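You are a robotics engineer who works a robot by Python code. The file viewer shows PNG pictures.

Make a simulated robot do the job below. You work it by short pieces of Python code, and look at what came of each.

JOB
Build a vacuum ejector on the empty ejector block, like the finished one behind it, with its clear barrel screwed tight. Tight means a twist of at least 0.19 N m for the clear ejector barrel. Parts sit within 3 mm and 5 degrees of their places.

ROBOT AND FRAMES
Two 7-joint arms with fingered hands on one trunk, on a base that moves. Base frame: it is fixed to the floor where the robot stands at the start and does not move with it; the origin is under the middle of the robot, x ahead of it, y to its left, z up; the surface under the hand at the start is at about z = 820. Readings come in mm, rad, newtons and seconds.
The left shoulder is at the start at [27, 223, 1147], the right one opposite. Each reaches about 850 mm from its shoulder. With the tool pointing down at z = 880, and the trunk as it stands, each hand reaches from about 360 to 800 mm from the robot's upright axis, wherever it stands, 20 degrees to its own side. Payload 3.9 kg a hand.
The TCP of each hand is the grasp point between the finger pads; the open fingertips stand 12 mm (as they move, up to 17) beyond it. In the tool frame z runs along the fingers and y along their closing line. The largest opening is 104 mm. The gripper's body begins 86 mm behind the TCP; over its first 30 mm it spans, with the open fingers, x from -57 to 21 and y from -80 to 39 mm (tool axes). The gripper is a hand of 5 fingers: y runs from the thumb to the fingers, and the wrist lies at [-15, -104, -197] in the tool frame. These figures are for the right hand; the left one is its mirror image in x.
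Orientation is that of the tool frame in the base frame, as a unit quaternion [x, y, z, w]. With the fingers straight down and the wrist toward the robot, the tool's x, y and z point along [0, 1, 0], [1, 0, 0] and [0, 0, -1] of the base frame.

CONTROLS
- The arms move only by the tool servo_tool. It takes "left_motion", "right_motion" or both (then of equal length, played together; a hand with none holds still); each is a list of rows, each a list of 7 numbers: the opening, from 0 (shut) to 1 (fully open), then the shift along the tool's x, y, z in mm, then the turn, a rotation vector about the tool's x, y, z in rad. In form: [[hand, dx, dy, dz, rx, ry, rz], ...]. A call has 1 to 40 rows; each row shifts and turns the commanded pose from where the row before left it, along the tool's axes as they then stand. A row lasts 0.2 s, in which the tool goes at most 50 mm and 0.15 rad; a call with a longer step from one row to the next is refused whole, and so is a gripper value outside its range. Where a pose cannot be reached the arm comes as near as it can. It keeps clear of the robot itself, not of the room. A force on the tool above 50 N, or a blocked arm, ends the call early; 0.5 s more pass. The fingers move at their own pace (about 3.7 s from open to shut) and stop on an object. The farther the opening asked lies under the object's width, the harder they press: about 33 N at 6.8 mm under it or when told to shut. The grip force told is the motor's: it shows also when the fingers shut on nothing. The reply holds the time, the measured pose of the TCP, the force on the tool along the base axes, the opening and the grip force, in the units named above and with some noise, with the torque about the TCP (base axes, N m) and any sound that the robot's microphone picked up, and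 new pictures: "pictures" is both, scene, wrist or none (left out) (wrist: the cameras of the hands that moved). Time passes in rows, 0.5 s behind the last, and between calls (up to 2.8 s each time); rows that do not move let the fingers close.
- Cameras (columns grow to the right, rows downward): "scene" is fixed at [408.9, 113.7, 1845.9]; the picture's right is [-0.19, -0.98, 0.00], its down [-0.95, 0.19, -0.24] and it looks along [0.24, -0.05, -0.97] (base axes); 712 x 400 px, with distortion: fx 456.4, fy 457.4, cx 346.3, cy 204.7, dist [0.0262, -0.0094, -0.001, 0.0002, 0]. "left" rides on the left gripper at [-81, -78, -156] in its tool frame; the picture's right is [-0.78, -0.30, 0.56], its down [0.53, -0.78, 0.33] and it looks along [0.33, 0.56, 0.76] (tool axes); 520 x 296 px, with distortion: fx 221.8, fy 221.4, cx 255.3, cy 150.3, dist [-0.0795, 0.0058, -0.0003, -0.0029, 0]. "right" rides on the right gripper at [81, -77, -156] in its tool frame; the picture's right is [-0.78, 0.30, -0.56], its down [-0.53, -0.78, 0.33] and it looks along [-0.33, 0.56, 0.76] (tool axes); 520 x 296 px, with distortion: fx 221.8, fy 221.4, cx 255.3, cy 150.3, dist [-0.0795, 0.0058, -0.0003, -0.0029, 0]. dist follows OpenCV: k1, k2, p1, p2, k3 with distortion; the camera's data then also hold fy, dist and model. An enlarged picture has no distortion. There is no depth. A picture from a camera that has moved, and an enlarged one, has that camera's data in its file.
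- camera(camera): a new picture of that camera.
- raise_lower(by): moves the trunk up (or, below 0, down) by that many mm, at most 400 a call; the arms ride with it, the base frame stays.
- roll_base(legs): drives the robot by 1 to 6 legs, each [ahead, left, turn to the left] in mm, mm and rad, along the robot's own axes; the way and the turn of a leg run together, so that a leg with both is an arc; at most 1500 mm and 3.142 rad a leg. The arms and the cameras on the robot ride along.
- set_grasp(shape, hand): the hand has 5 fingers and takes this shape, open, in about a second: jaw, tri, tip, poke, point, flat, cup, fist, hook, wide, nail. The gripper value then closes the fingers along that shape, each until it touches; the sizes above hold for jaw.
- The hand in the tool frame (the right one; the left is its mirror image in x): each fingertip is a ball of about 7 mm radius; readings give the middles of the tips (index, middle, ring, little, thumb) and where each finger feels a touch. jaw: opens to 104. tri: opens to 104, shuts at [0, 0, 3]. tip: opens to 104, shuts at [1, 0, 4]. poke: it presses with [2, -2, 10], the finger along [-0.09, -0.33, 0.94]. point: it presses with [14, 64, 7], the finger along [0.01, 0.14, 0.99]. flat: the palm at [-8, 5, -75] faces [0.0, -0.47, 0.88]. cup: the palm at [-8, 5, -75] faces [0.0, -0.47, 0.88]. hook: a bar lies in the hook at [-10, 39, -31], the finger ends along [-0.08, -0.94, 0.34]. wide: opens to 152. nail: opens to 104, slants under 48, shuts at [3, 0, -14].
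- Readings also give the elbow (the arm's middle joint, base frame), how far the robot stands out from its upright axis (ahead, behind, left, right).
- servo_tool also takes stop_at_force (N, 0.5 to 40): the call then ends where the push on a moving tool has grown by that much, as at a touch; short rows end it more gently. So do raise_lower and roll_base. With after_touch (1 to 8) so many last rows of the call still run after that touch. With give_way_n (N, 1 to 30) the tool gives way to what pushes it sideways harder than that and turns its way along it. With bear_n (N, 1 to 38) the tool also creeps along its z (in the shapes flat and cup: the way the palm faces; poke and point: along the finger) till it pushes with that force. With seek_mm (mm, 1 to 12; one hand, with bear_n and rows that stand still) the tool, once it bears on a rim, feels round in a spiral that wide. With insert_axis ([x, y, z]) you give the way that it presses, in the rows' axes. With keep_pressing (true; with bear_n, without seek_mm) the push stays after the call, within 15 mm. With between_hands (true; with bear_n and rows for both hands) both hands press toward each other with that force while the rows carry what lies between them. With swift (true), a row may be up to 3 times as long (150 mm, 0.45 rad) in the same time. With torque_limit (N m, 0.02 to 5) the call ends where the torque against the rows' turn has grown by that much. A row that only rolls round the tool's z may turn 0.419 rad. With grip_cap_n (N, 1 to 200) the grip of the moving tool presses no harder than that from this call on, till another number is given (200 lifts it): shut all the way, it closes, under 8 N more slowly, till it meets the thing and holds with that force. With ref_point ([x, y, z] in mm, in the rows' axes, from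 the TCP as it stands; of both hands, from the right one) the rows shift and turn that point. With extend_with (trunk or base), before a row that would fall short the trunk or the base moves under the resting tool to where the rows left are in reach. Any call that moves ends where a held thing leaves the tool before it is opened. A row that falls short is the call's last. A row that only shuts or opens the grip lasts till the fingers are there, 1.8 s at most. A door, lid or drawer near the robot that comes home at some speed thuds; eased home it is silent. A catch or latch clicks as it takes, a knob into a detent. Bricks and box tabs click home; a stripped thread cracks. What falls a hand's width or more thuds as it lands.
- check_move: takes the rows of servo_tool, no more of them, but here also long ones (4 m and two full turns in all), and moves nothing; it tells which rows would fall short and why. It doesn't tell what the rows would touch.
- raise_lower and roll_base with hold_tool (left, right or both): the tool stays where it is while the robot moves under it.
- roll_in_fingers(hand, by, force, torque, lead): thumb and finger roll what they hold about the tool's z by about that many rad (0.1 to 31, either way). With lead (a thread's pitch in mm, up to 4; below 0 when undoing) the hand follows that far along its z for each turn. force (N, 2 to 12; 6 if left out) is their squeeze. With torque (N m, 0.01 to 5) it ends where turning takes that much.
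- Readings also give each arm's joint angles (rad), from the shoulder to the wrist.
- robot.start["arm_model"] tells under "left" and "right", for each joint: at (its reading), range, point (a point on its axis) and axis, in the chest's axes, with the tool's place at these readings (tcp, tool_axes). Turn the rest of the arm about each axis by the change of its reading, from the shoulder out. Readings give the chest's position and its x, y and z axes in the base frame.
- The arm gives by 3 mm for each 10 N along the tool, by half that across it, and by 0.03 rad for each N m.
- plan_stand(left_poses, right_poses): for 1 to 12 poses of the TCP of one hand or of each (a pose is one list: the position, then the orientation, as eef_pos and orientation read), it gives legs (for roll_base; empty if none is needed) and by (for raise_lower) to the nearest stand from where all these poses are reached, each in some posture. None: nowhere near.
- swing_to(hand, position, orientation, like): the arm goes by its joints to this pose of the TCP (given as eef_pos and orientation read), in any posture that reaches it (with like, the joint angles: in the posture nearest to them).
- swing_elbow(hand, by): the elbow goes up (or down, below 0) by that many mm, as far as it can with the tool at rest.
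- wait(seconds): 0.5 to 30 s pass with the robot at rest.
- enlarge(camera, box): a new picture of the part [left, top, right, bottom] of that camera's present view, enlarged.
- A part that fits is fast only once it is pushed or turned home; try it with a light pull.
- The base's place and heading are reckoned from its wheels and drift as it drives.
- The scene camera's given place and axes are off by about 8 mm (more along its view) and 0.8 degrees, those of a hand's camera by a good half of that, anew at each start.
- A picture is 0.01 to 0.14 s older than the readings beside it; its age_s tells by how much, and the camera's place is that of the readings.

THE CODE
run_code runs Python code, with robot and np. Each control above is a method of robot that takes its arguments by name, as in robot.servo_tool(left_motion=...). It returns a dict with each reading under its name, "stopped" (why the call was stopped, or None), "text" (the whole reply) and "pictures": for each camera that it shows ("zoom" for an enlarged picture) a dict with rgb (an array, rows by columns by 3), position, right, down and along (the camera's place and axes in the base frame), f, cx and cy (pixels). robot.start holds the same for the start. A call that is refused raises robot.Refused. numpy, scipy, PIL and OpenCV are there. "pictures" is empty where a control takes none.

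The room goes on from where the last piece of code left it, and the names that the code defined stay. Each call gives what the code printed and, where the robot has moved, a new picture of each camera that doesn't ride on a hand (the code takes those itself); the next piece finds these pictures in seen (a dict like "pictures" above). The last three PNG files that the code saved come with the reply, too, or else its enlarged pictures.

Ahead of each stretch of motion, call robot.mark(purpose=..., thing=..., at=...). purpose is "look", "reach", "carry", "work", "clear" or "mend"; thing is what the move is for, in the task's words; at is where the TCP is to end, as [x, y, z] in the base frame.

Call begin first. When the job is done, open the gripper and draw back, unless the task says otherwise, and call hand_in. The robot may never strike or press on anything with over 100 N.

Request:
begin()

```text
The code runs in /workdir/runs/start0.
clock: 0.0
left_eef_pos: [440.6, 341.1, 980.0]
left_orientation: [0.707, 0.707, 0.001, -0.001]
left_force: [-0.6, -0.1, -1.1]
left_wrist_torque: [0.02, 0.0, 0.02]
left_width: 103.6
left_gripper_force: 0.1
left_shape: jaw
left_fingertips: [[-6.5, 58.0, 2.5], [10.5, 59.1, 4.0], [28.6, 59.8, -0.7], [42.5, 56.9, -18.4], [0.3, -59.4, 2.5]]
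left_joint angles: [1.133, -0.41, 0.909, 2.147, -0.653, -2.012, -1.147]
left_elbow: [303.6, 105.8, 1011.7]
right_eef_pos: [596.2, -88.0, 1083.8]
right_orientation: [0.707, 0.707, -0.001, -0.001]
right_force: [-0.5, -0.3, -0.5]
right_wrist_torque: [-0.01, 0.03, -0.01]
right_width: 103.7
right_gripper_force: 0.1
right_shape: jaw
right_fingertips: [[6.0, 57.6, 2.6], [-11.4, 59.4, 3.8], [-28.3, 59.0, 0.0], [-42.9, 56.9, -19.4], [1.1, -59.0, 1.3]]
right_joint angles: [1.653, 0.401, -1.161, 1.459, -2.152, 1.623, -2.22]
right_elbow: [335.0, -334.5, 1162.4]
trunk travel left (down, up): [-263.0, 128.0]
robot x, y, heading: [0.1, -0.0, -0.0]
stands out: [672.0, 387.0, 407.0, 411.0]
chest position: [-9.7, -1.4, 1148.5]
chest axes: [[0.9981, 0.0, -0.0624], [0.0, 1.0, 0.0001], [0.0624, -0.0001, 0.9981]]
at 0 s; pictures: scene
```

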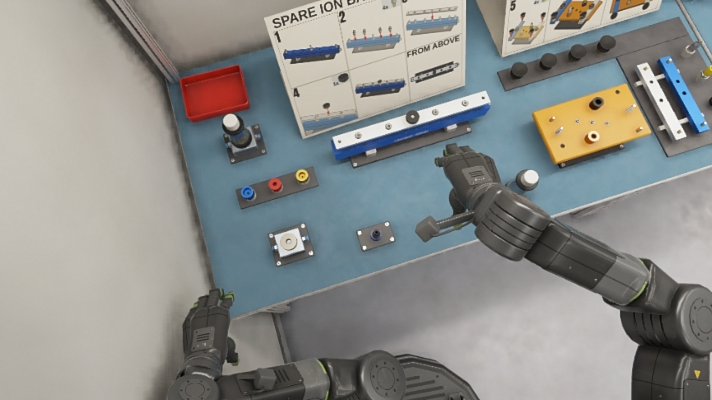

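```python
from PIL import Image
print(robot.start.keys())
print(robot.start['arm_model'])
def save(p,name):
    Image.fromarray(p['rgb']).save(name)
z1=robot.enlarge(camera='scene',box=[190,90,410,290]); print(z1['text'])
z2=robot.enlarge(camera='scene',box=[200,100,290,175])
z3=robot.enlarge(camera='scene',box=[225,155,330,220])
for i,z in enumerate([z1,z2,z3]):
    print(z['pictures']['zoom']['rgb'].shape)
    save(z['pictures']['zoom'],f'z{i}.png')
```

```text
dict_keys(['stopped', 'text', 'clock', 'left_eef_pos', 'left_orientation', 'left_force', 'left_wrist_torque', 'left_width', 'left_gripper_force', 'left_shape', 'left_fingertips', 'left_joint angles', 'left_elbow', 'right_eef_pos', 'right_orientation', 'right_force', 'right_wrist_torque', 'right_width', 'right_gripper_force', 'right_shape', 'right_fingertips', 'right_joint angles', 'right_elbow', 'trunk travel left (down, up)', 'robot x, y, heading', 'stands out', 'chest position', 'chest axes', 'pictures', 'arm_model'])
{'left': {'at': [1.13342, -0.4098, 0.90914, 2.14693, -0.65188, -2.01289, -1.14651], 'range': [[-1.15192, 2.96706], [-0.40143, 2.56563], [-2.56563, 2.56563], [0.03491, 2.51327], [-2.86234, 2.86234], [-2.00713, 2.00713], [-3.00197, 3.00197]], 'point': [[37.7, 153.7, 0.5], [37.7, 223.2, 0.5], [119.4, 184.0, -37.5], [321.0, 107.1, -117.7], [341.2, 188.1, -64.7], [341.8, 357.5, 51.8], [377.7, 357.5, 10.1]], 'axis': [[0.0, -1.0, 0.0001], [0.4217, 0.0001, 0.9067], [-0.8316, 0.3985, 0.3868], [0.1108, -0.5634, 0.8187], [-0.0032, -0.824, -0.5666], [0.6911, -0.4113, 0.5943], [-0.6519, 0.0003, 0.7583]], 'slides': [False, False, False, False, False, False, False], 'tcp': [458.8, 342.4, -138.4], 'tool_axes': [[-0.0001, 1.0, -0.0004], [0.9979, 0.0001, 0.0643], [0.0643, -0.0004, -0.9979]]}, 'right': {'at': [1.65213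, 0.40073, -1.16117, 1.4591, -2.15182, 1.62333, -2.21936], 'range': [[-1.15192, 2.96706], [-0.40143, 2.56563], [-2.56563, 2.56563], [0.03491, 2.51327], [-2.86234, 2.86234], [-2.00713, 2.00713], [-3.00197, 3.00197]], 'point': [[37.7, -153.4, 0.5], [37.7, -222.9, 0.6], [127.9, -261.3, 8.1], [344.7, -333.8, 34.2], [403.3, -266.4, 76.6], [490.4, -102.8, 165.5], [526.2, -102.8, 123.8]], 'axis': [[0.0, -1.0, 0.0001], [0.0832, -0.0001, -0.9965], [0.9176, -0.3901, 0.0766], [-0.2311, -0.3665, 0.9012], [0.4238, 0.7959, 0.4324], [-0.6053, 0.604, -0.5185], [0.6507, 0.0001, -0.7594]], 'slides': [False, False, False, False, False, False, False], 'tcp': [607.0, -87.8, -24.8], 'tool_axes': [[-0.0002, 1.0, 0.0], [0.998, 0.0002, 0.0626], [0.0626, 0.0, -0.998]]}}
2.00 times; it has an f, cx and cy of its own
(398, 712, 3)
(398, 712, 3)
(398, 712, 3)
at 0 s; pictures: z0.png, z1.png, z2.png
```

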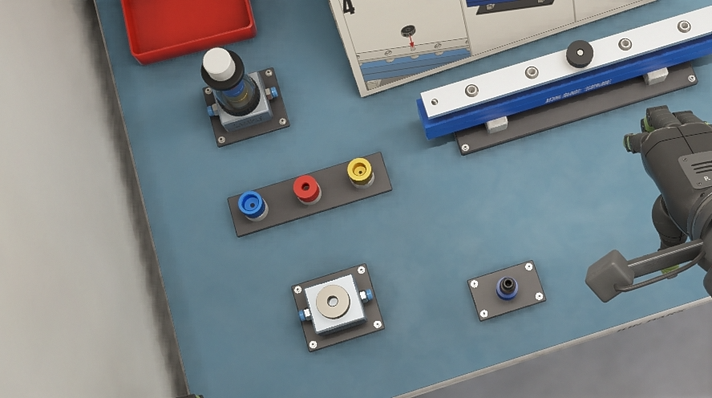

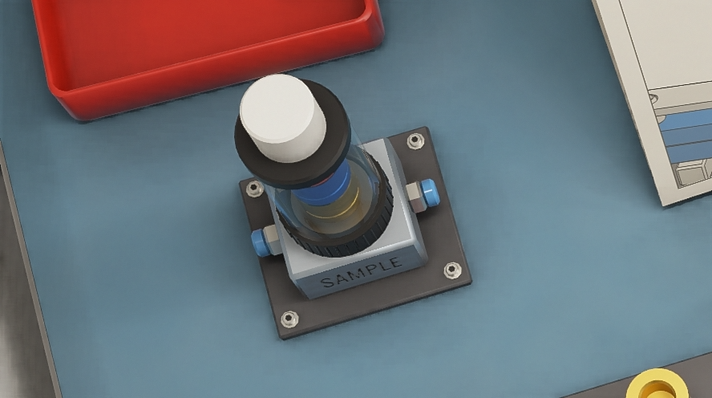

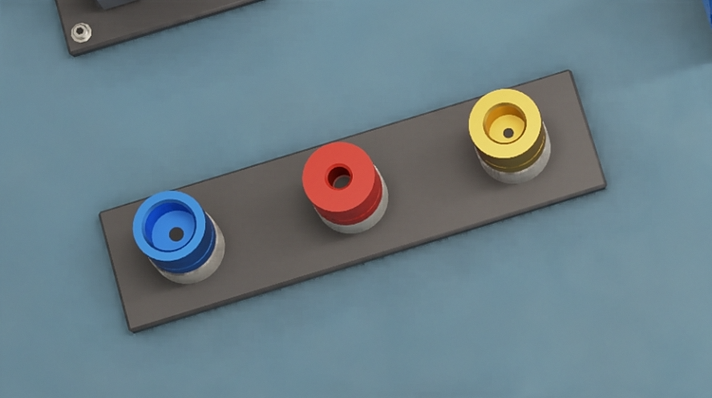

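```python
z4=robot.enlarge(camera='scene',box=[255,215,325,275])
z5=robot.enlarge(camera='scene',box=[345,210,410,260])
z6=robot.enlarge(camera='scene',box=[490,150,570,210])
for i,z in enumerate([z4,z5,z6]):
    print(z['text'])
    save(z['pictures']['zoom'],f'z{i}.png')
```

```text
6.64 times; it has an f, cx and cy of its own
7.97 times; it has an f, cx and cy of its own
6.65 times; it has an f, cx and cy of its own
at 0 s; pictures: z0.png, z1.png, z2.png
```

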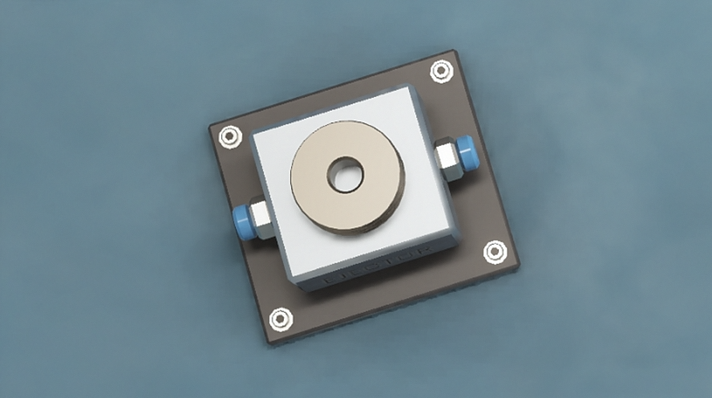

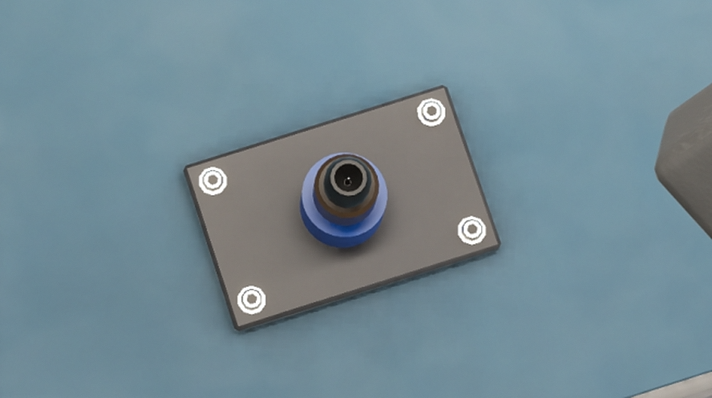

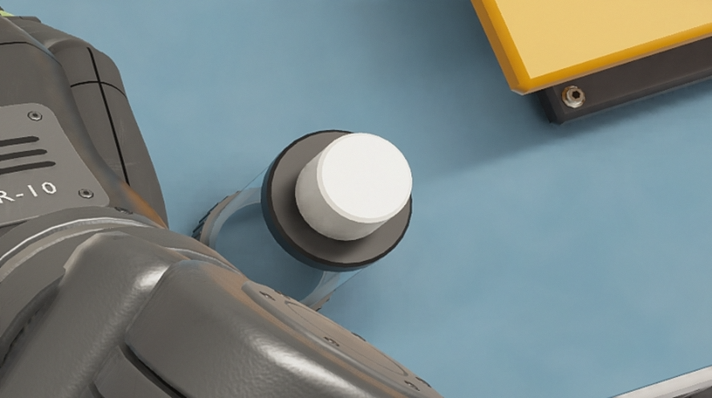

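```python
z=robot.enlarge(camera='scene',box=[213,108,263,160]); print(z['text']); save(z['pictures']['zoom'],'z0.png'); zs=z
l=robot.camera(camera='left'); r=robot.camera(camera='right')
print(l['text'])
def big(p,name,s=2):
    im=Image.fromarray(p['rgb']); im.resize((im.width*s,im.height*s),Image.LANCZOS).save(name)
big(l['pictures']['left'],'l.png'); big(r['pictures']['right'],'r.png')
print({k:v for k,v in l['pictures']['left'].items() if k!='rgb'})
print({k:v for k,v in z['pictures']['zoom'].items() if k!='rgb'})
print({k:v for k,v in robot.start['pictures']['scene'].items() if k!='rgb'})
```

```text
7.68 times; it has an f, cx and cy of its own
taken
{'position': array([ 363.9,  260.9, 1137.5]), 'right': array([-0.2958, -0.7756, -0.5575]), 'down': array([-0.7775,  0.5346, -0.3313]), 'along': array([ 0.555 ,  0.3355, -0.7612]), 'f': 221.8, 'cx': 255.3, 'cy': 150.3, 'fy': 221.4, 'dist': array([-0.0795,  0.0058, -0.0003, -0.0029,  0.    ]), 'model': 'radial', 'age_s': 0.037}
{'position': array([ 408.9,  113.7, 1845.9]), 'right': array([-0.1948, -0.9808,  0.    ]), 'down': array([-0.9518,  0.1891, -0.2415]), 'along': array([ 0.2368, -0.047 , -0.9704]), 'f': 3506.1, 'cx': 1186.2, 'cy': 739.3, 'age_s': 0.094}
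{'position': array([ 408.9,  113.7, 1845.9]), 'right': array([-0.1948, -0.9808,  0.    ]), 'down': array([-0.9518,  0.1891, -0.2415]), 'along': array([ 0.2368, -0.047 , -0.9704]), 'f': 456.4, 'cx': 346.3, 'cy': 204.7, 'fy': 457.4, 'dist': array([ 0.0262, -0.0094, -0.001 ,  0.0002,  0.    ]), 'model': 'radial', 'age_s': 0.094}
at 0 s; pictures: z0.png, l.png, r.png
```

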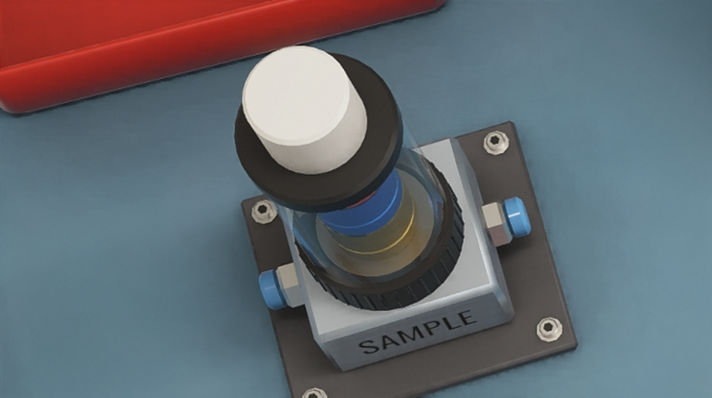

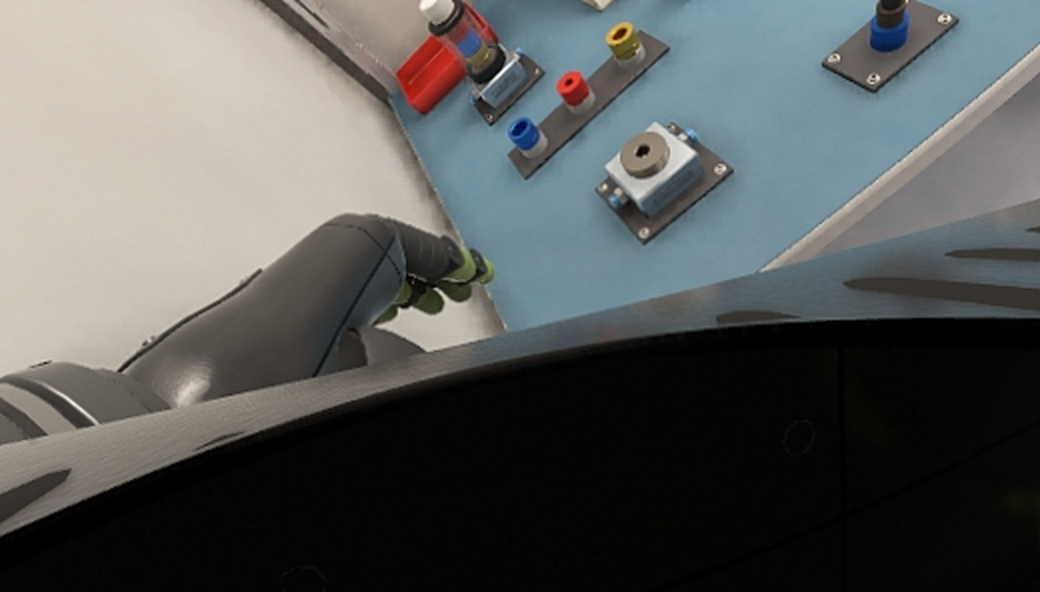

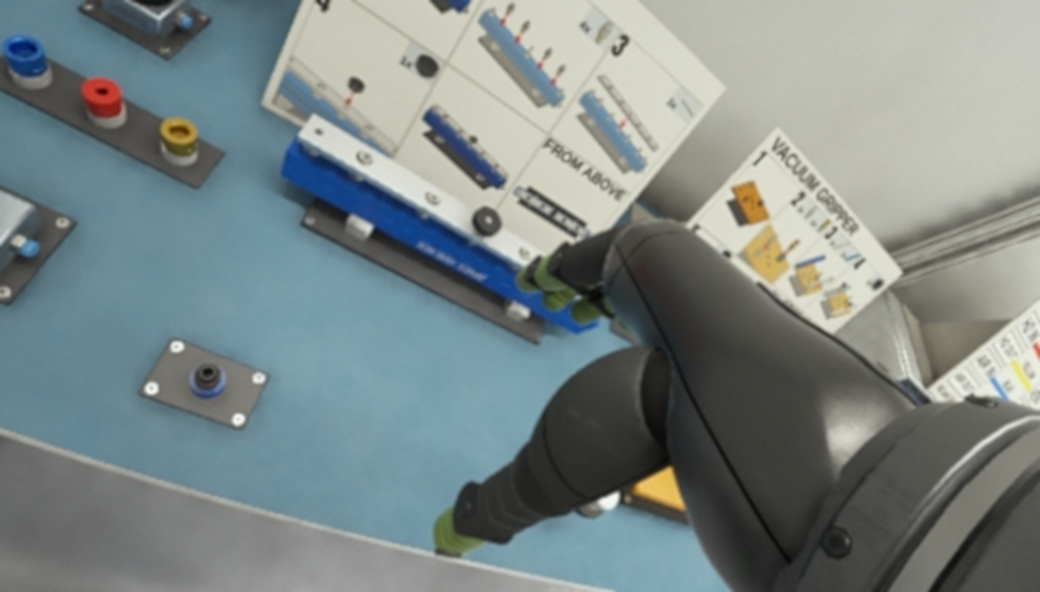

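```python
zl1=robot.enlarge(camera='left',box=[195,0,285,65]); save(zl1['pictures']['zoom'],'z0.png')
zl2=robot.enlarge(camera='left',box=[245,5,340,95]); save(zl2['pictures']['zoom'],'z1.png')
zl3=robot.enlarge(camera='left',box=[400,0,490,50]); save(zl3['pictures']['zoom'],'z2.png')
```

```text
at 0 s; pictures: z0.png, z1.png, z2.png
```

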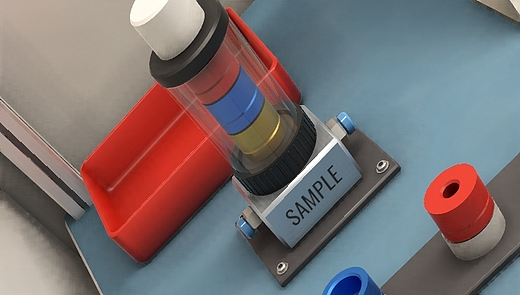

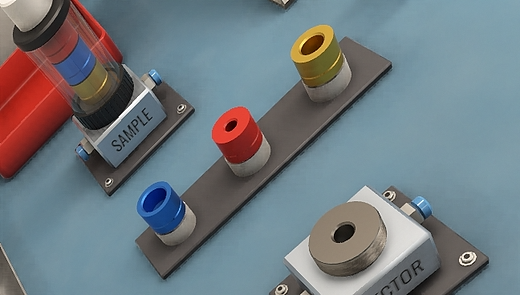

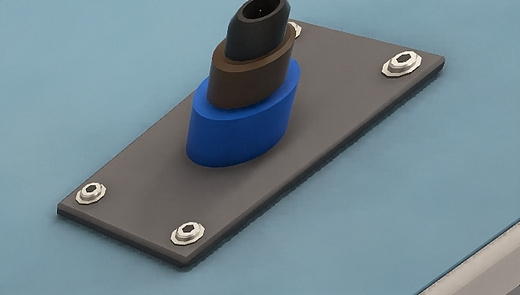

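```python
import cv2
from scipy.spatial.transform import Rotation as Rot
def ray(p,u,v):
    if 'dist' in p and p.get('dist') is not None:
        K=np.array([[p['f'],0,p['cx']],[0,p.get('fy',p['f']),p['cy']],[0,0,1]])
        x,y=cv2.undistortPoints(np.array([[[u,v]]],float),K,np.array(p['dist']))[0,0]
    else:
        x=(u-p['cx'])/p['f']; y=(v-p['cy'])/p['f']
    d=x*np.array(p['right'])+y*np.array(p['down'])+np.array(p['along'])
    return np.array(p['position'],float),d/np.linalg.norm(d)
def atz(p,u,v,z):
    o,d=ray(p,u,v); return o+d*(z-o[2])/d[2]
def proj(p,X):
    X=np.atleast_2d(X)-p['position']
    c=np.stack([X@p['right'],X@p['down'],X@p['along']],1)
    if p.get('dist') is not None:
        K=np.array([[p['f'],0,p['cx']],[0,p.get('fy',p['f']),p['cy']],[0,0,1]])
        return cv2.projectPoints(c,np.zeros(3),np.zeros(3),K,np.array(p['dist']))[0][:,0]
    return np.stack([c[:,0]/c[:,2]*p['f']+p['cx'],c[:,1]/c[:,2]*p['f']+p['cy']],1)
def tri(rays):
    A=np.zeros((3,3));b=np.zeros(3)
    for o,d in rays:
        M=np.eye(3)-np.outer(d,d);A+=M;b+=M@o
    X=np.linalg.solve(A,b)
    return X,[np.linalg.norm(np.cross(X-o,d)) for o,d in rays]
def zoom(cam,c,w):
    # box centred at c, of width w px
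    h=w*(400/712 if cam=='scene' else 296/520)
    W,H=(712,400) if cam=='scene' else (520,296)
    x0=min(max(c[0]-w/2,0),W-w); y0=min(max(c[1]-h/2,0),H-h)
    return robot.enlarge(camera=cam,box=[float(x0),float(y0),float(x0+w),float(y0+h)])['pictures']['zoom']
np.set_printoptions(precision=2,suppress=True,linewidth=150)
L0=l['pictures']['left'];R0=r['pictures']['right'];S0=robot.start['pictures']['scene']
Ly=zoom('left',(312,22),60); Lr=zoom('left',(287,46),60); Lb=zoom('left',(263,68),60); Lk=zoom('left',(325,82),70)
def grid(ps,name,s=1.5,cols=2):
    ims=[Image.fromarray(p['rgb'] if isinstance(p,dict) else p) for p in ps]
    w=int(max(i.width for i in ims)*s);h=int(max(i.height for i in ims)*s)
    rows=(len(ims)+cols-1)//cols
    G=Image.new('RGB',(w*cols,h*rows))
    for k,i in enumerate(ims):
        G.paste(i.resize((int(i.width*s),int(i.height*s)),Image.LANCZOS),((k%cols)*w,(k//cols)*h))
    G.save(name)
grid([Ly,Lr,Lb,Lk],'g1.png',1.5)
Ry=zoom('right',(90,70),60); Rr=zoom('right',(52,51),60); Rb=zoom('right',(14,31),60); Rk=zoom('right',(300,250),60)
grid([Ry,Rr,Rb,Rk],'g2.png',1.5)
Ls=zoom('left',(235,25),80); big(Ls,'g3.png',2)
```

```text
at 0 s; pictures: g1.png, g2.png, g3.png
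```

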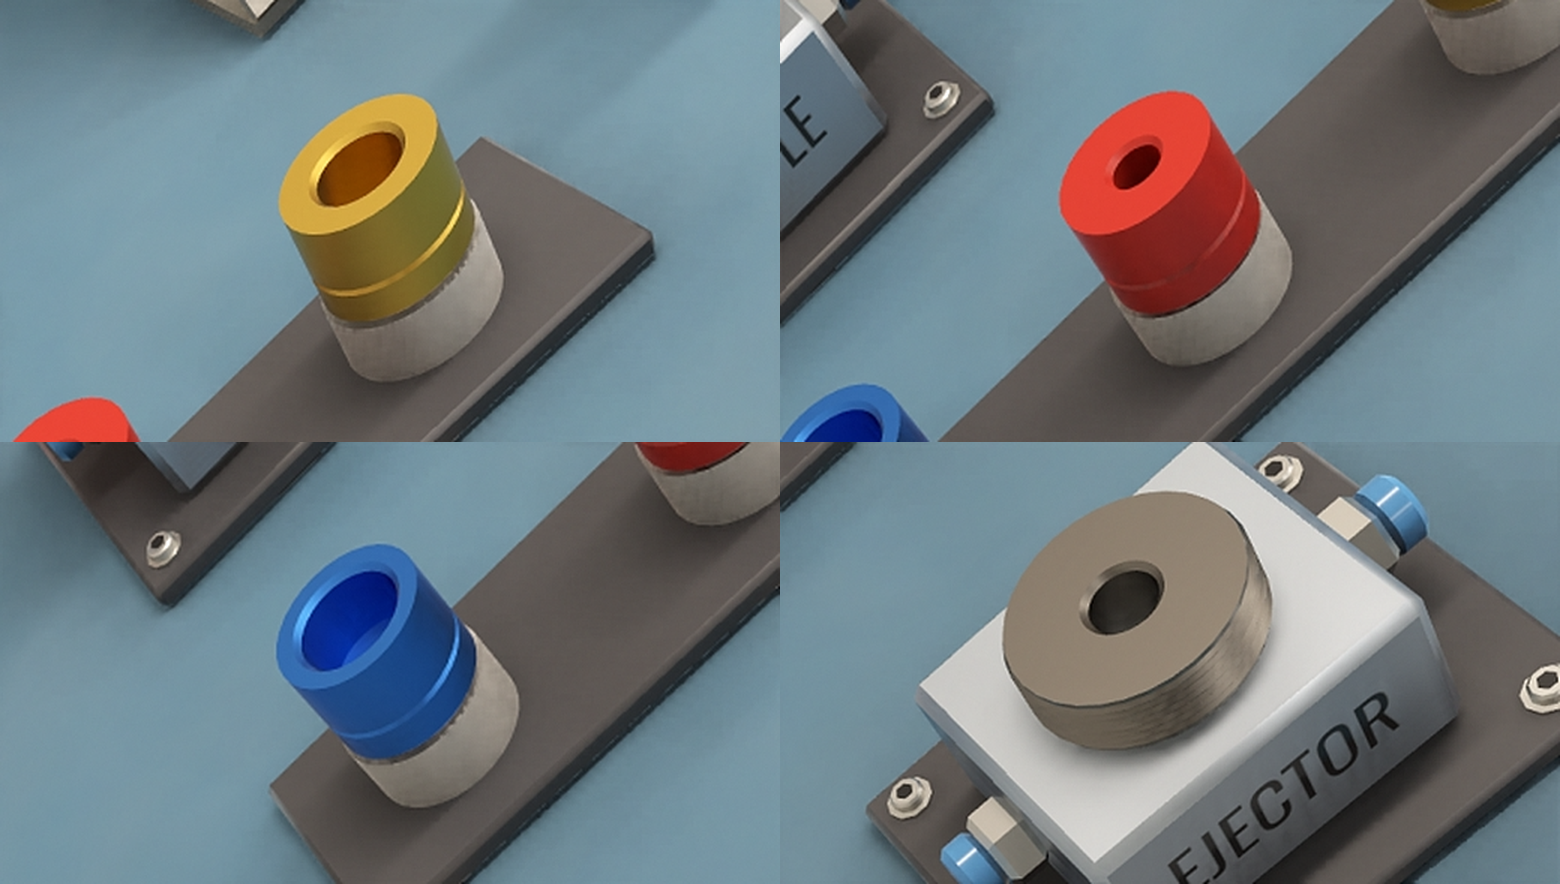

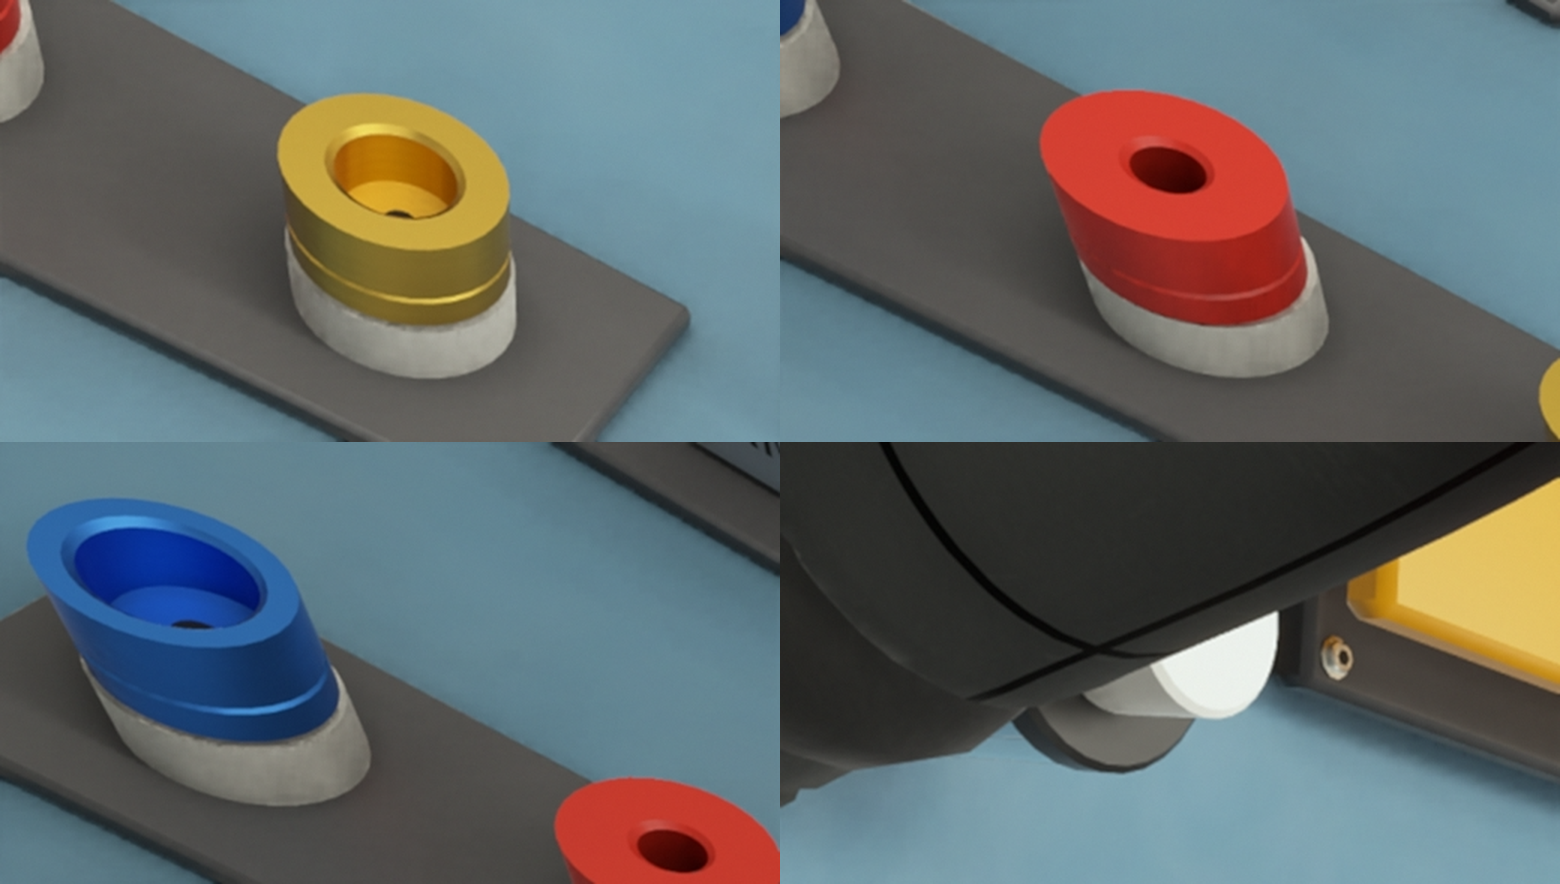

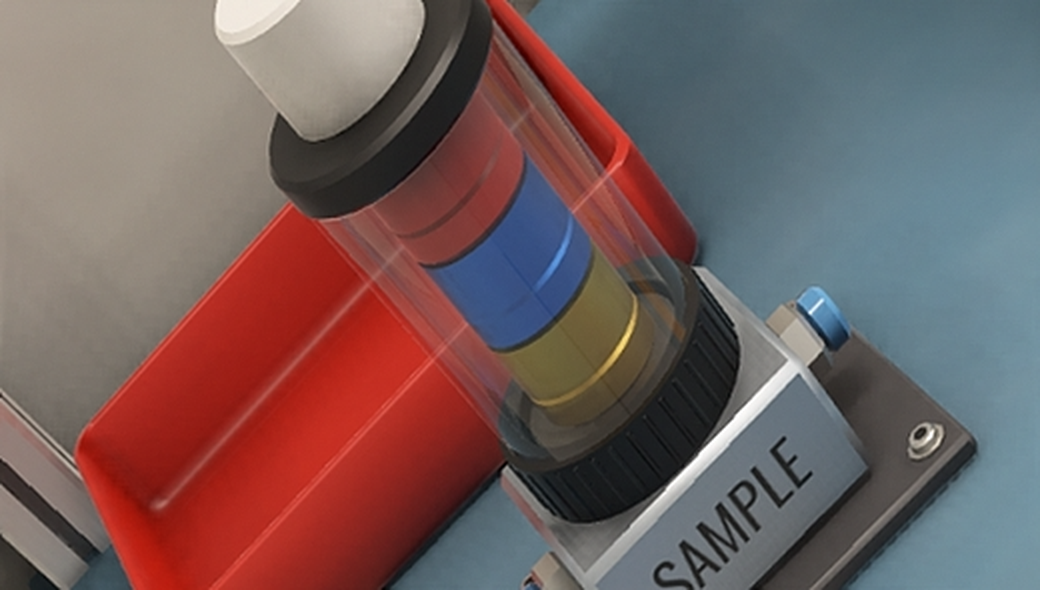

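```python
def g(u,v,s=1.5,w=780,h=442):
    return ((u%w+0.5)/s-0.5,(v%h+0.5)/s-0.5)
Z3=z3['pictures']['zoom'];Z4=z4['pictures']['zoom'];Z6=z6['pictures']['zoom'];ZS=zs['pictures']['zoom'];Z5=z5['pictures']['zoom']
print(Ly['rgb'].shape)
obs={'y':[(Ly,g(358,164)),(Ry,g(394,171)),(Z3,(505,123))],
'r':[(Lr,g(1136,163)),(Rr,g(1165,165)),(Z3,(338.5,176.5))],
'b':[(Lb,g(347,615)),(Rb,g(165,571)),(Z3,(169,226))],
'k':[(Lk,g(1122,598)),(Z4,(345,174.5))],
'pl1':[(Ly,g(653,237)),(Ry,g(689,312)),(Z3,(606,186))],
'bar':[(Rk,g(1216,650)),(Z6,(364,177))],
}
for k,o in obs.items():
    X,e=tri([ray(p,*uv) for p,uv in o]); print(k,X,np.round(e,1))
    for p,uv in o: print('    ',atz(p,*uv,X[2]))
```

```text
(295, 520, 3)
y [743.21 167.41 860.67] [15.6  3.3 17.5]
     [747.67 182.36 860.67]
     [746.87 169.38 860.67]
     [736.31 151.11 860.67]
r [732.82 229.74 862.77] [15.2  3.4 16.1]
     [736.14 244.74 862.77]
     [736.8  230.92 862.77]
     [727.28 214.29 862.77]
b [724.34 291.8  865.38] [14.9  4.1 14.7]
     [726.69 306.92 865.38]
     [728.82 291.97 865.38]
     [719.91 277.36 865.38]
k [595.44 219.47 873.34] [15.3 15.3]
     [601.37 233.86 873.34]
     [591.03 204.67 873.34]
pl1 [737.21 134.74 832.07] [17.6 29.5 27.2]
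     [722.75 152.55 832.07]
     [771.9  141.56 832.07]
     [713.89 119.13 832.07]
bar [ 629.98 -336.57  895.77] [6.2 6.2]
     [ 636.23 -335.81  895.77]
     [ 623.8  -337.66  895.77]
at 0 s; pictures: none, as the robot has not moved
```

```python
Lc=zoom('left',(445,25),80); Le=zoom('left',(332,91),110); Lf=zoom('left',(222,138),80)
Rc=zoom('right',(102,192),80); Re=zoom('right',(20,128),80); Rs=zoom('right',(75,15),80); Rf=zoom('right',(282,142),80); Rt=zoom('right',(235,262),60)
grid([Lc,Le,Lf,Rc],'g1.png',1.5)
grid([Re,Rs,Rf,Rt],'g2.png',1.5)
Sl=zoom('scene',(215,325),150); Sr=zoom('scene',(450,190),190); Sw=zoom('scene',(200,200),400); Sb=zoom('scene',(540,150),200)
grid([Sl,Sr,Sw,Sb],'g3.png',1.1)
```

```text
at 0 s; pictures: g1.png, g2.png, g3.png
```

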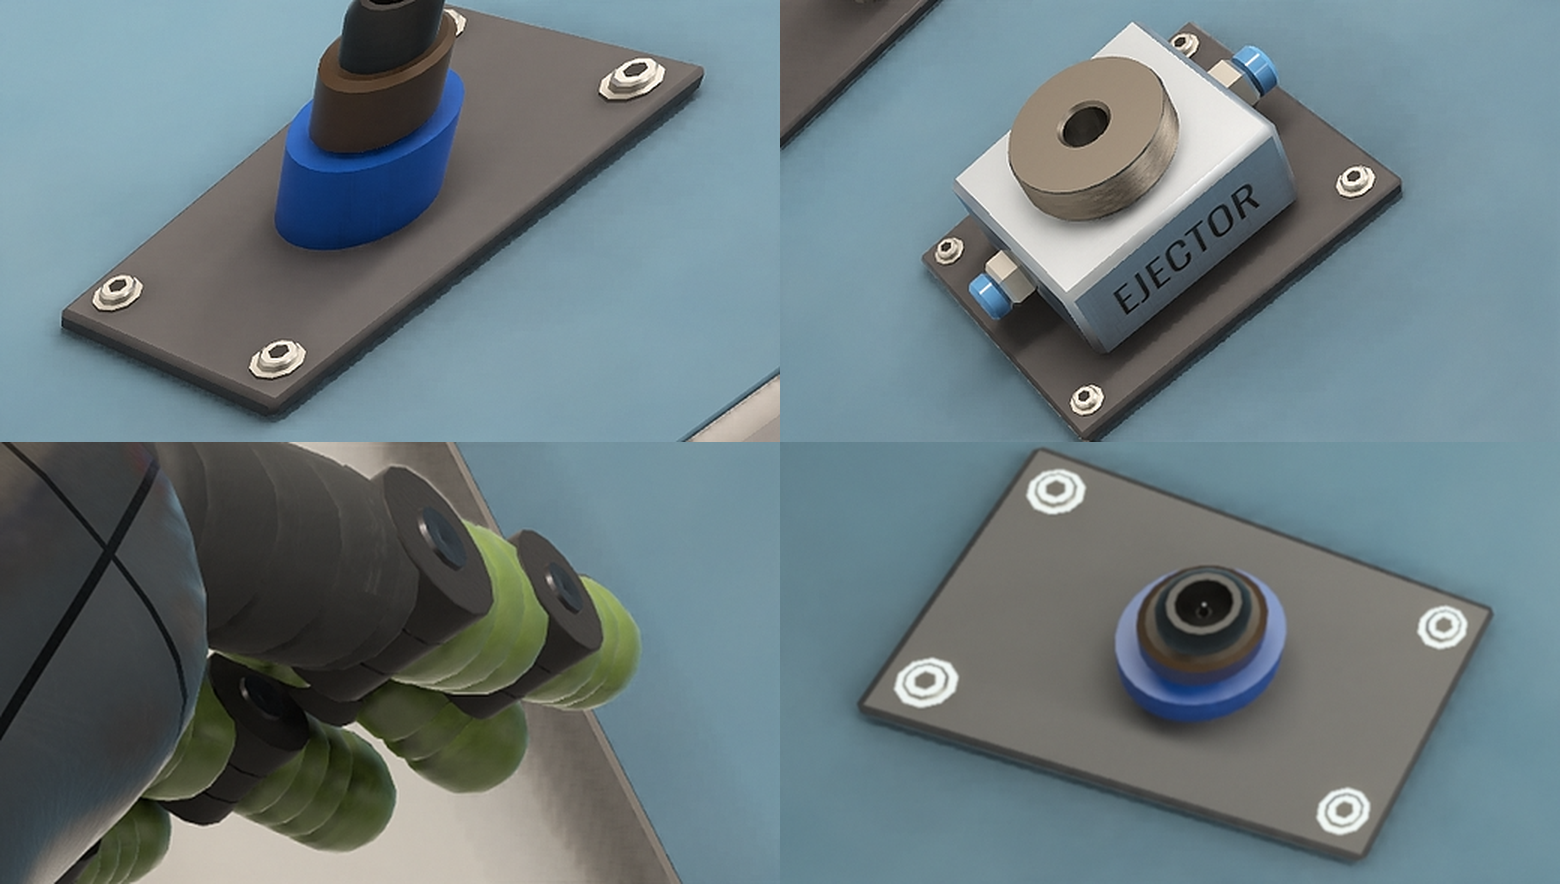

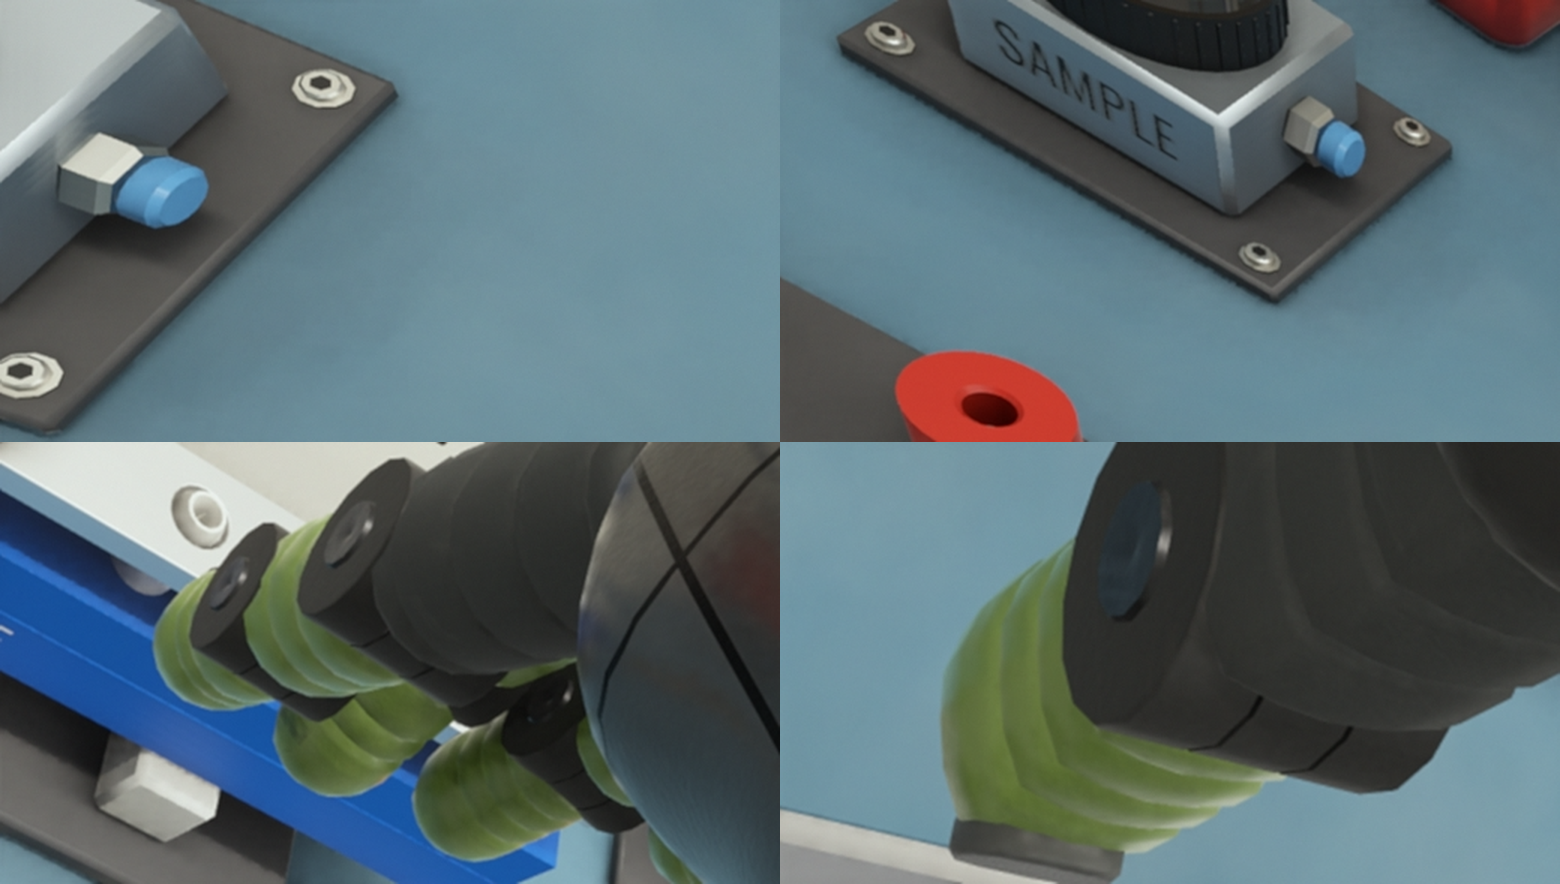

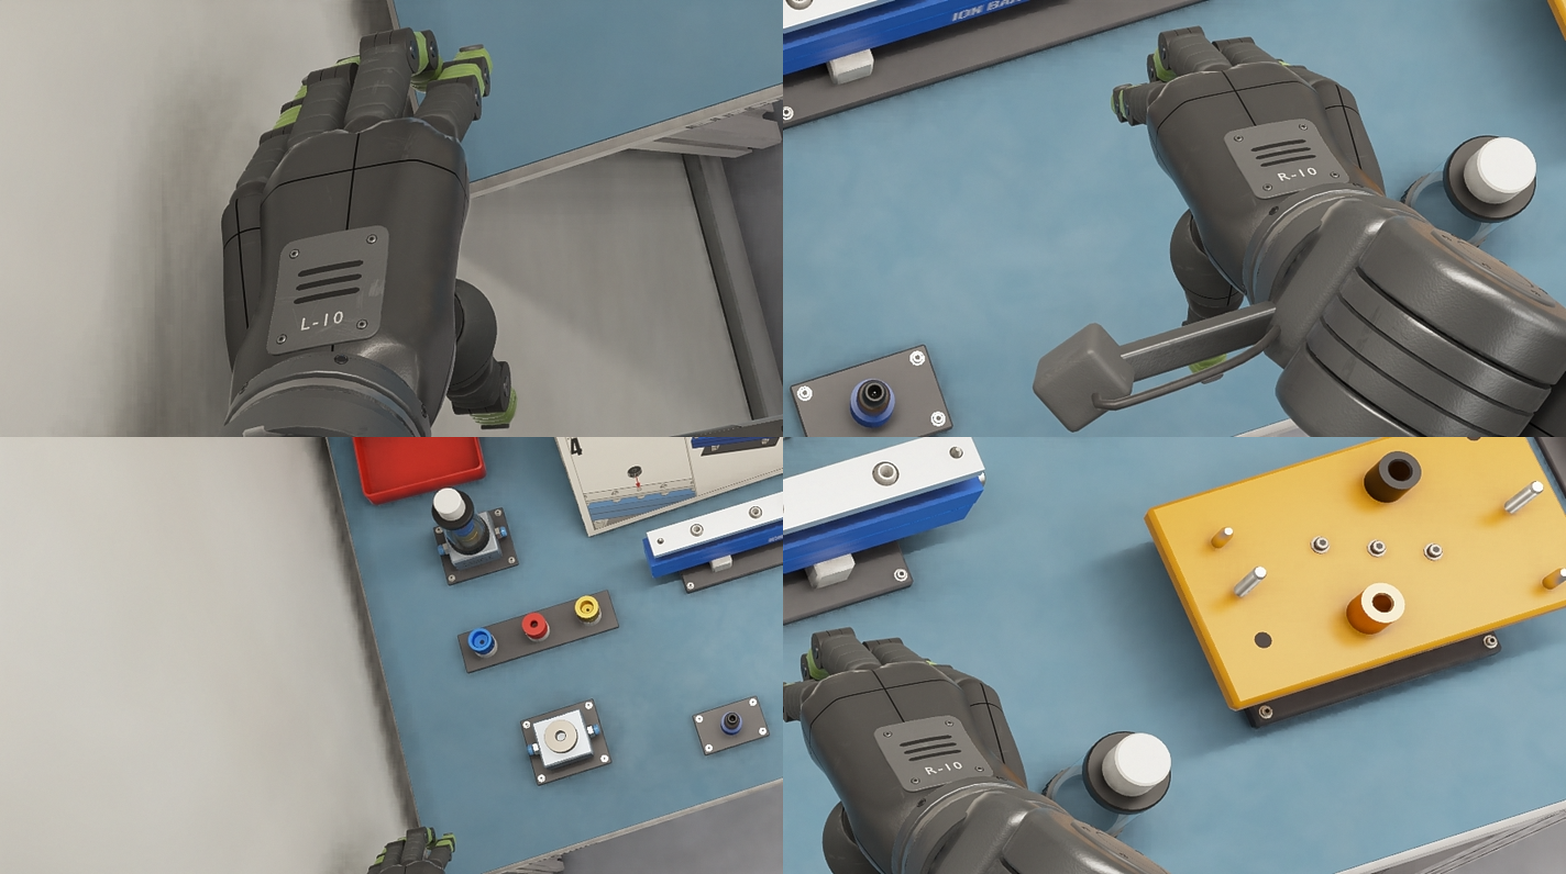

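```python
from scipy.optimize import least_squares
Z2=z2['pictures']['zoom']
OBS=[]  # (name, cam, pic, uv)
def add(n,cam,p,uv): OBS.append((n,cam,p,uv))
for n,a in {'y':obs['y'],'r':obs['r'],'b':obs['b']}.items():
    for cam,(p,uv) in zip(['left','right','scene'],a): add(n,cam,p,uv)
add('k','left',Lk,g(1122,598));add('k','scene',Z4,(345,174.5))
add('bar','right',Rk,g(1218,648));add('bar','scene',Z6,(364.5,176.5))
for n,uv in dict(cfl=(213,180),cfr=(431.5,111.5),cnr=(472,230),cnl=(251.5,299.5)).items(): add(n,'scene',Z5,uv)
for n,uv in dict(cfl=(118,286),cnl=(279,352),cnr=(635,72)).items(): add(n,'left',Lc,g(*uv))
for n,uv in dict(cfl=(1056,489),cfr=(1443,625),cnr=(1344,809),cnl=(925,681)).items(): add(n,'right',Rc,g(*uv))
for n,uv in dict(efl=(229.5,136),efr=(441,70.5),enr=(495,251.5),enl=(280.5,319)).items(): add(n,'scene',Z4,uv)
for n,uv in dict(efl=(947,246),efr=(1184,40),enr=(1356,176),enl=(1086,396)).items(): add(n,'left',Le,g(*uv))
for n,uv in dict(efr=(320,82),enr=(19,370)).items(): add(n,'right',Re,g(*uv))
for n,uv in dict(sfr=(416,140),snr=(452,269),snl=(289.5,319)).items(): add(n,'scene',Z2,uv)
for n,uv in dict(snl=(887,32),snr=(1259,251),sfr=(1412,125)).items(): add(n,'right',Rs,g(*uv))
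add('snr','left',Lr,g(939,93));add('snl','left',Lb,g(160,543))
CAL={c:np.zeros(6) for c in ['scene','left','right']}
def fix(p,cam,cal=None):
    d=(cal or CAL)[cam]
    M=np.stack([p['right'],p['down'],p['along']],1)
    U,_,Vt=np.linalg.svd(M);M=U@Vt
    M2=M@Rot.from_rotvec(d[3:]).as_matrix()
    q=dict(p);q['position']=p['position']+M@d[:3];q['right'],q['down'],q['along']=M2.T
    return q
def BA():
    names=sorted({o[0] for o in OBS})
    X0=[tri([ray(fix(p,c),*uv) for m,c,p,uv in OBS if m==n])[0] for n in names]
    cams=list(CAL)
    def unpack(x): return {c:x[6*i:6*i+6] for i,c in enumerate(cams)},{n:x[18+3*i:21+3*i] for i,n in enumerate(names)}
    def res(x):
        cal,P=unpack(x);r=[]
        for n,c,p,uv in OBS:
            r+=list((proj(fix(p,c,cal),P[n])[0]-uv)/(4 if n=='bar' else 1.0))
        for c in cams:
            s=(8,0.014) if c=='scene' else (4.5,0.008)
            r+=list(cal[c][:3]/s[0])+list(cal[c][3:]/s[1])
        zz=np.array([P[n][2] for n in names if len(n)==3 and n[0] in 'es' and n[1] in 'fn']); r+=list((zz-zz.mean())/0.3)
        zz=np.array([P[n][2] for n in names if len(n)==3 and n[0] in 'c']); r+=list((zz-zz.mean())/0.3)
        return np.array(r)
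    s=least_squares(res,np.concatenate([CAL[c] for c in cams]+X0),x_scale='jac')
    return (*unpack(s.x),s)
cal,P,s=BA()
for c in cal: print(c,cal[c][:3],np.degrees(cal[c][3:]))
for n in P: print(n,P[n])
print(np.round(s.fun,1))
```

```text
scene [-5.34 -1.85  0.21] [ 0.47 -1.08 -0.21]
left [ 3.61  1.67 -3.89] [0.42 0.08 0.07]
right [-0.49 -3.55  1.82] [-0.03 -0.22  0.2 ]
b [737.78 302.65 856.71]
bar [ 629.19 -300.11  928.37]
cfl [603.19  69.61 827.02]
cfr [610.81   4.49 826.99]
cnl [567.53  65.53 827.04]
cnr [575.24   0.33 826.93]
efl [634.84 268.47 827.68]
efr [643.48 193.34 827.78]
enl [569.52 260.78 827.63]
enr [578.37 185.91 827.66]
k [606.71 227.52 865.11]
r [744.31 238.26 856.48]
sfr [905.57 264.06 827.72]
snl [831.13 331.39 827.61]
snr [840.36 256.52 827.62]
y [752.93 174.43 856.59]
[-0.1  0.   0.3 -0.2 -0.   0.6 -0.4  0.1  0.2 -0.2  0.5  0.6  0.3  0.1 -0.1 -0.2  0.2 -0.4  0.2 -0.1 -0.3 -0.1  0.4 -1.7  1.   2.4  0.  -0.4  0.1
 -0.2  0.1 -0.8  0.2 -0.6  0.6  0.4  0.5  0.5 -0.1 -0.2 -0.2 -0.4 -0.1  0.1 -0.5  0.6 -0.2 -0.3 -0.3 -0.1  0.4  0.1 -0.5  0.2 -0.4  0.2  0.3 -0.
 -1.2  0.3 -0.4 -0.5  0.3 -0.5  0.3  0.6  0.1  0.6 -0.5  0.2  0.3  0.4 -0.1 -0.  -0.1 -0.5  0.1  0.3  0.3  0.3 -0.7 -0.2  0.6 -0.1 -0.7 -0.2  0.
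  0.6 -1.3 -0.3  0.8  0.4 -0.9  0.9  0.2  0.2 -0.1 -0.8  0.4 -0.1 -0.5  0.4  0.   0.4 -0.1 -0.   0.2 -0.2 -0.2  0.1 -0.   0.2 -0.2]
at 0 s; pictures: none, as the robot has not moved
```

```python
CAL.update(cal)
def rad(p,cam,uv,C):
    X=atz(fix(p,cam),*uv,C[2]); return np.linalg.norm((X-C)[:2])
print('nozzle r',[rad(Ry,'right',g(*uv),P['y']) for uv in [(278,155),(510,190),(368,93),(420,250)]])
print('y socket',[rad(Ry,'right',g(*uv),P['y']) for uv in [(325,160),(465,183),(334,166),(458,187)]])
print('b socket',[rad(Rb,'right',g(*uv),P['b']) for uv in [(61,553),(268,592),(74,563),(260,597)]])
print('boss r',[rad(Lk,'left',g(*uv),P['k']) for uv in [(1003,640),(1247,560),(1170,492),(1085,705),(1080,610),(1164,583),(1089,612)]])
def axis_h(p,cam,uv,C,R):
    o,d=ray(fix(p,cam),*uv); a=d[:2]@d[:2];b=2*d[:2]@(o-C)[:2];c=(o-C)[:2]@(o-C)[:2]-R*R
    t=(-b-np.sqrt(max(b*b-4*a*c,0)))/(2*a); return (o+t*d)[2]
def sil(p,cam,uv,C):
    o,d=ray(fix(p,cam),*uv); t=-(d[:2]@(o-C)[:2])/(d[:2]@d[:2]); X=o+t*d; return round(np.linalg.norm((X-C)[:2]),1),round(X[2],1)
print('nozzle bottom',axis_h(Ry,'right',g(420,325),P['y'],13),axis_h(Ry,'right',g(425,378),P['y'],14))
print('boss bottom',axis_h(Lk,'left',g(1180,730),P['k'],19))
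# sample axis
cs=(P['sfr']+P['snl'])/2; ce=(P['efl']+P['enr']+P['efr']+P['enl'])/4; print(cs,ce)
print('white top',sil(Z2,'scene',(277,108),cs),sil(ZS,'scene',(296,95),cs))
h=lambda u,v:((u+.5)/2-.5,(v+.5)/2-.5)
for n,uv in dict(white=(262,88),cap=(272,170),tubeL=(400,315),tubeR=(590,155),ringR=(722,305),ringL=(525,485)).items(): print(n,sil(Ls,'left',h(*uv),cs))
for n,uv,R in [('y/b',(560,315),13),('b/r',(490,225),13),('y bot',(620,390),13),('ring bot',(680,465),24),('ring top',(640,420),24),('cap bot',(420,160),23),('cap top',(405,135),23),('white bot',(375,95),14)]: print(n,axis_h(Ls,'left',h(*uv),cs,R))
for uv in [(213,285),(190,185),(168,90)]: print('bench left',atz(fix(S0,'scene'),*uv,820))
for uv in [(240,313),(450,250),(700,172)]: print('bench front',atz(fix(S0,'scene'),*uv,820))
for uv in [(303,139),(465,90)]: print('board',atz(fix(S0,'scene'),*uv,820))
print('ionbar',tri([ray(fix(S0,'scene'),335.5,142),ray(fix(R0,'right'),159,65.5)]))
```

```text
nozzle r [np.float64(13.247896158551118), np.float64(13.722669426996438), np.float64(13.323291092585764), np.float64(13.483086589022696)]
y socket [np.float64(7.961952204568343), np.float64(8.303779061259595), np.float64(7.014061089699406), np.float64(7.5177330404544325)]
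b socket [np.float64(10.019547230293195), np.float64(10.358085993685448), np.float64(8.98094038918697), np.float64(9.632268567577094)]
boss r [np.float64(18.02065348799857), np.float64(17.736906749316194), np.float64(17.767911655101056), np.float64(17.723049360433485), np.float64(6.269746722201509), np.float64(6.062405991919045), np.float64(4.970311073711459)]
nozzle bottom 837.3863951893761 824.92464470644
boss bottom 855.5025450788137
[868.35 297.73 827.67] [606.55 227.12 827.69]
white top (np.float64(0.6), np.float64(955.6)) (np.float64(0.7), np.float64(955.6))
white (np.float64(15.2), np.float64(945.4))
cap (np.float64(22.8), np.float64(935.6))
tubeL (np.float64(22.3), np.float64(902.2))
tubeR (np.float64(21.4), np.float64(896.8))
ringR (np.float64(24.5), np.float64(858.9))
ringL (np.float64(25.3), np.float64(862.0))
y/b 886.4826337902743
b/r 907.0175961444808
y bot 868.0478096227544
ring bot 854.9080388923635
ring top 867.0704941648828
cap bot 927.7150592714154
cap top 932.2908166759512
white bot 936.4720688569882
bench left [550.47 412.7  820.  ]
bench left [792.14 439.33 820.  ]
bench left [1048.11  467.17  820.  ]
bench front [478.96 361.28 820.  ]
bench front [ 526.9 -122.9  820. ]
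bench front [ 594.78 -727.23  820.  ]
board [855.32 158.81 820.  ]
board [ 904.56 -254.19  820.  ]
ionbar (array([801.46,  83.35, 901.08]), [np.float64(3.2954406916112116), np.float64(3.295440691611166)])
at 0 s; pictures: none, as the robot has not moved
```

```python
def Rdown(yaw):
    return Rot.from_euler('z',yaw)*Rot.from_matrix(np.array([[0,1,0],[1,0,0],[0,0,-1]]).T)
def rows_from(poses,grips,p0,R0):
    rows=[];p=np.array(p0,float);R=R0
    for (q,Q),gr in zip(poses,grips):
        rows.append([float(gr)]+list(map(float,R.inv().apply(q-p)))+list(map(float,(R.inv()*Q).as_rotvec())));p=np.array(q,float);R=Q
    return rows
st=robot.start
B=np.array([40,-200,0.]);RB=Rot.from_euler('z',-0.4)
D=np.radians
bar=atz(fix(Z6,'scene'),364.5,176.5,921);print(bar)
way=[(P['y']+[0,0,50],15),(P['y']-[0,0,8],15),(P['k']+[0,0,50],15),(P['k']+[0,0,12],15),(P['b']+[0,0,50],15),(P['b']-[0,0,8],15),(P['k']+[0,0,70],15),(P['r']-[0,0,8],15),(P['k']+[0,0,90],15),(bar+[0,0,50],-20),(bar-[0,0,10],-20),(P['k']+[0,0,180],30),(P['k']+[0,0,85],30),(P['k']+[0,0,85],70),(P['k']+[0,0,85],-30)]
poses=[(RB.inv().apply(p-B),RB.inv()*Rdown(D(y))) for p,y in way]
rows=rows_from(poses,[0.5]*len(poses),st['left_eef_pos'],Rot.from_quat(st['left_orientation']))
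c=robot.check_move(left_motion=rows); print(c)
```

```text
[ 634.32 -303.13  921.  ]
{'stopped': None, 'text': 'every row is in reach\nleft fingertips at the last pose, as now bent (base frame): [[412.0, 602.0, 948.0], [415.0, 619.0, 946.0], [418.0, 636.0, 950.0], [417.0, 651.0, 969.0], [296.0, 623.0, 948.0]]', 'every row is in reach': '', 'left fingertips at the last pose, as now bent (base frame)': [[412.0, 602.0, 948.0], [415.0, 619.0, 946.0], [418.0, 636.0, 950.0], [417.0, 651.0, 969.0], [296.0, 623.0, 948.0]], 'pictures': {}}
at 0 s; pictures: scene
```

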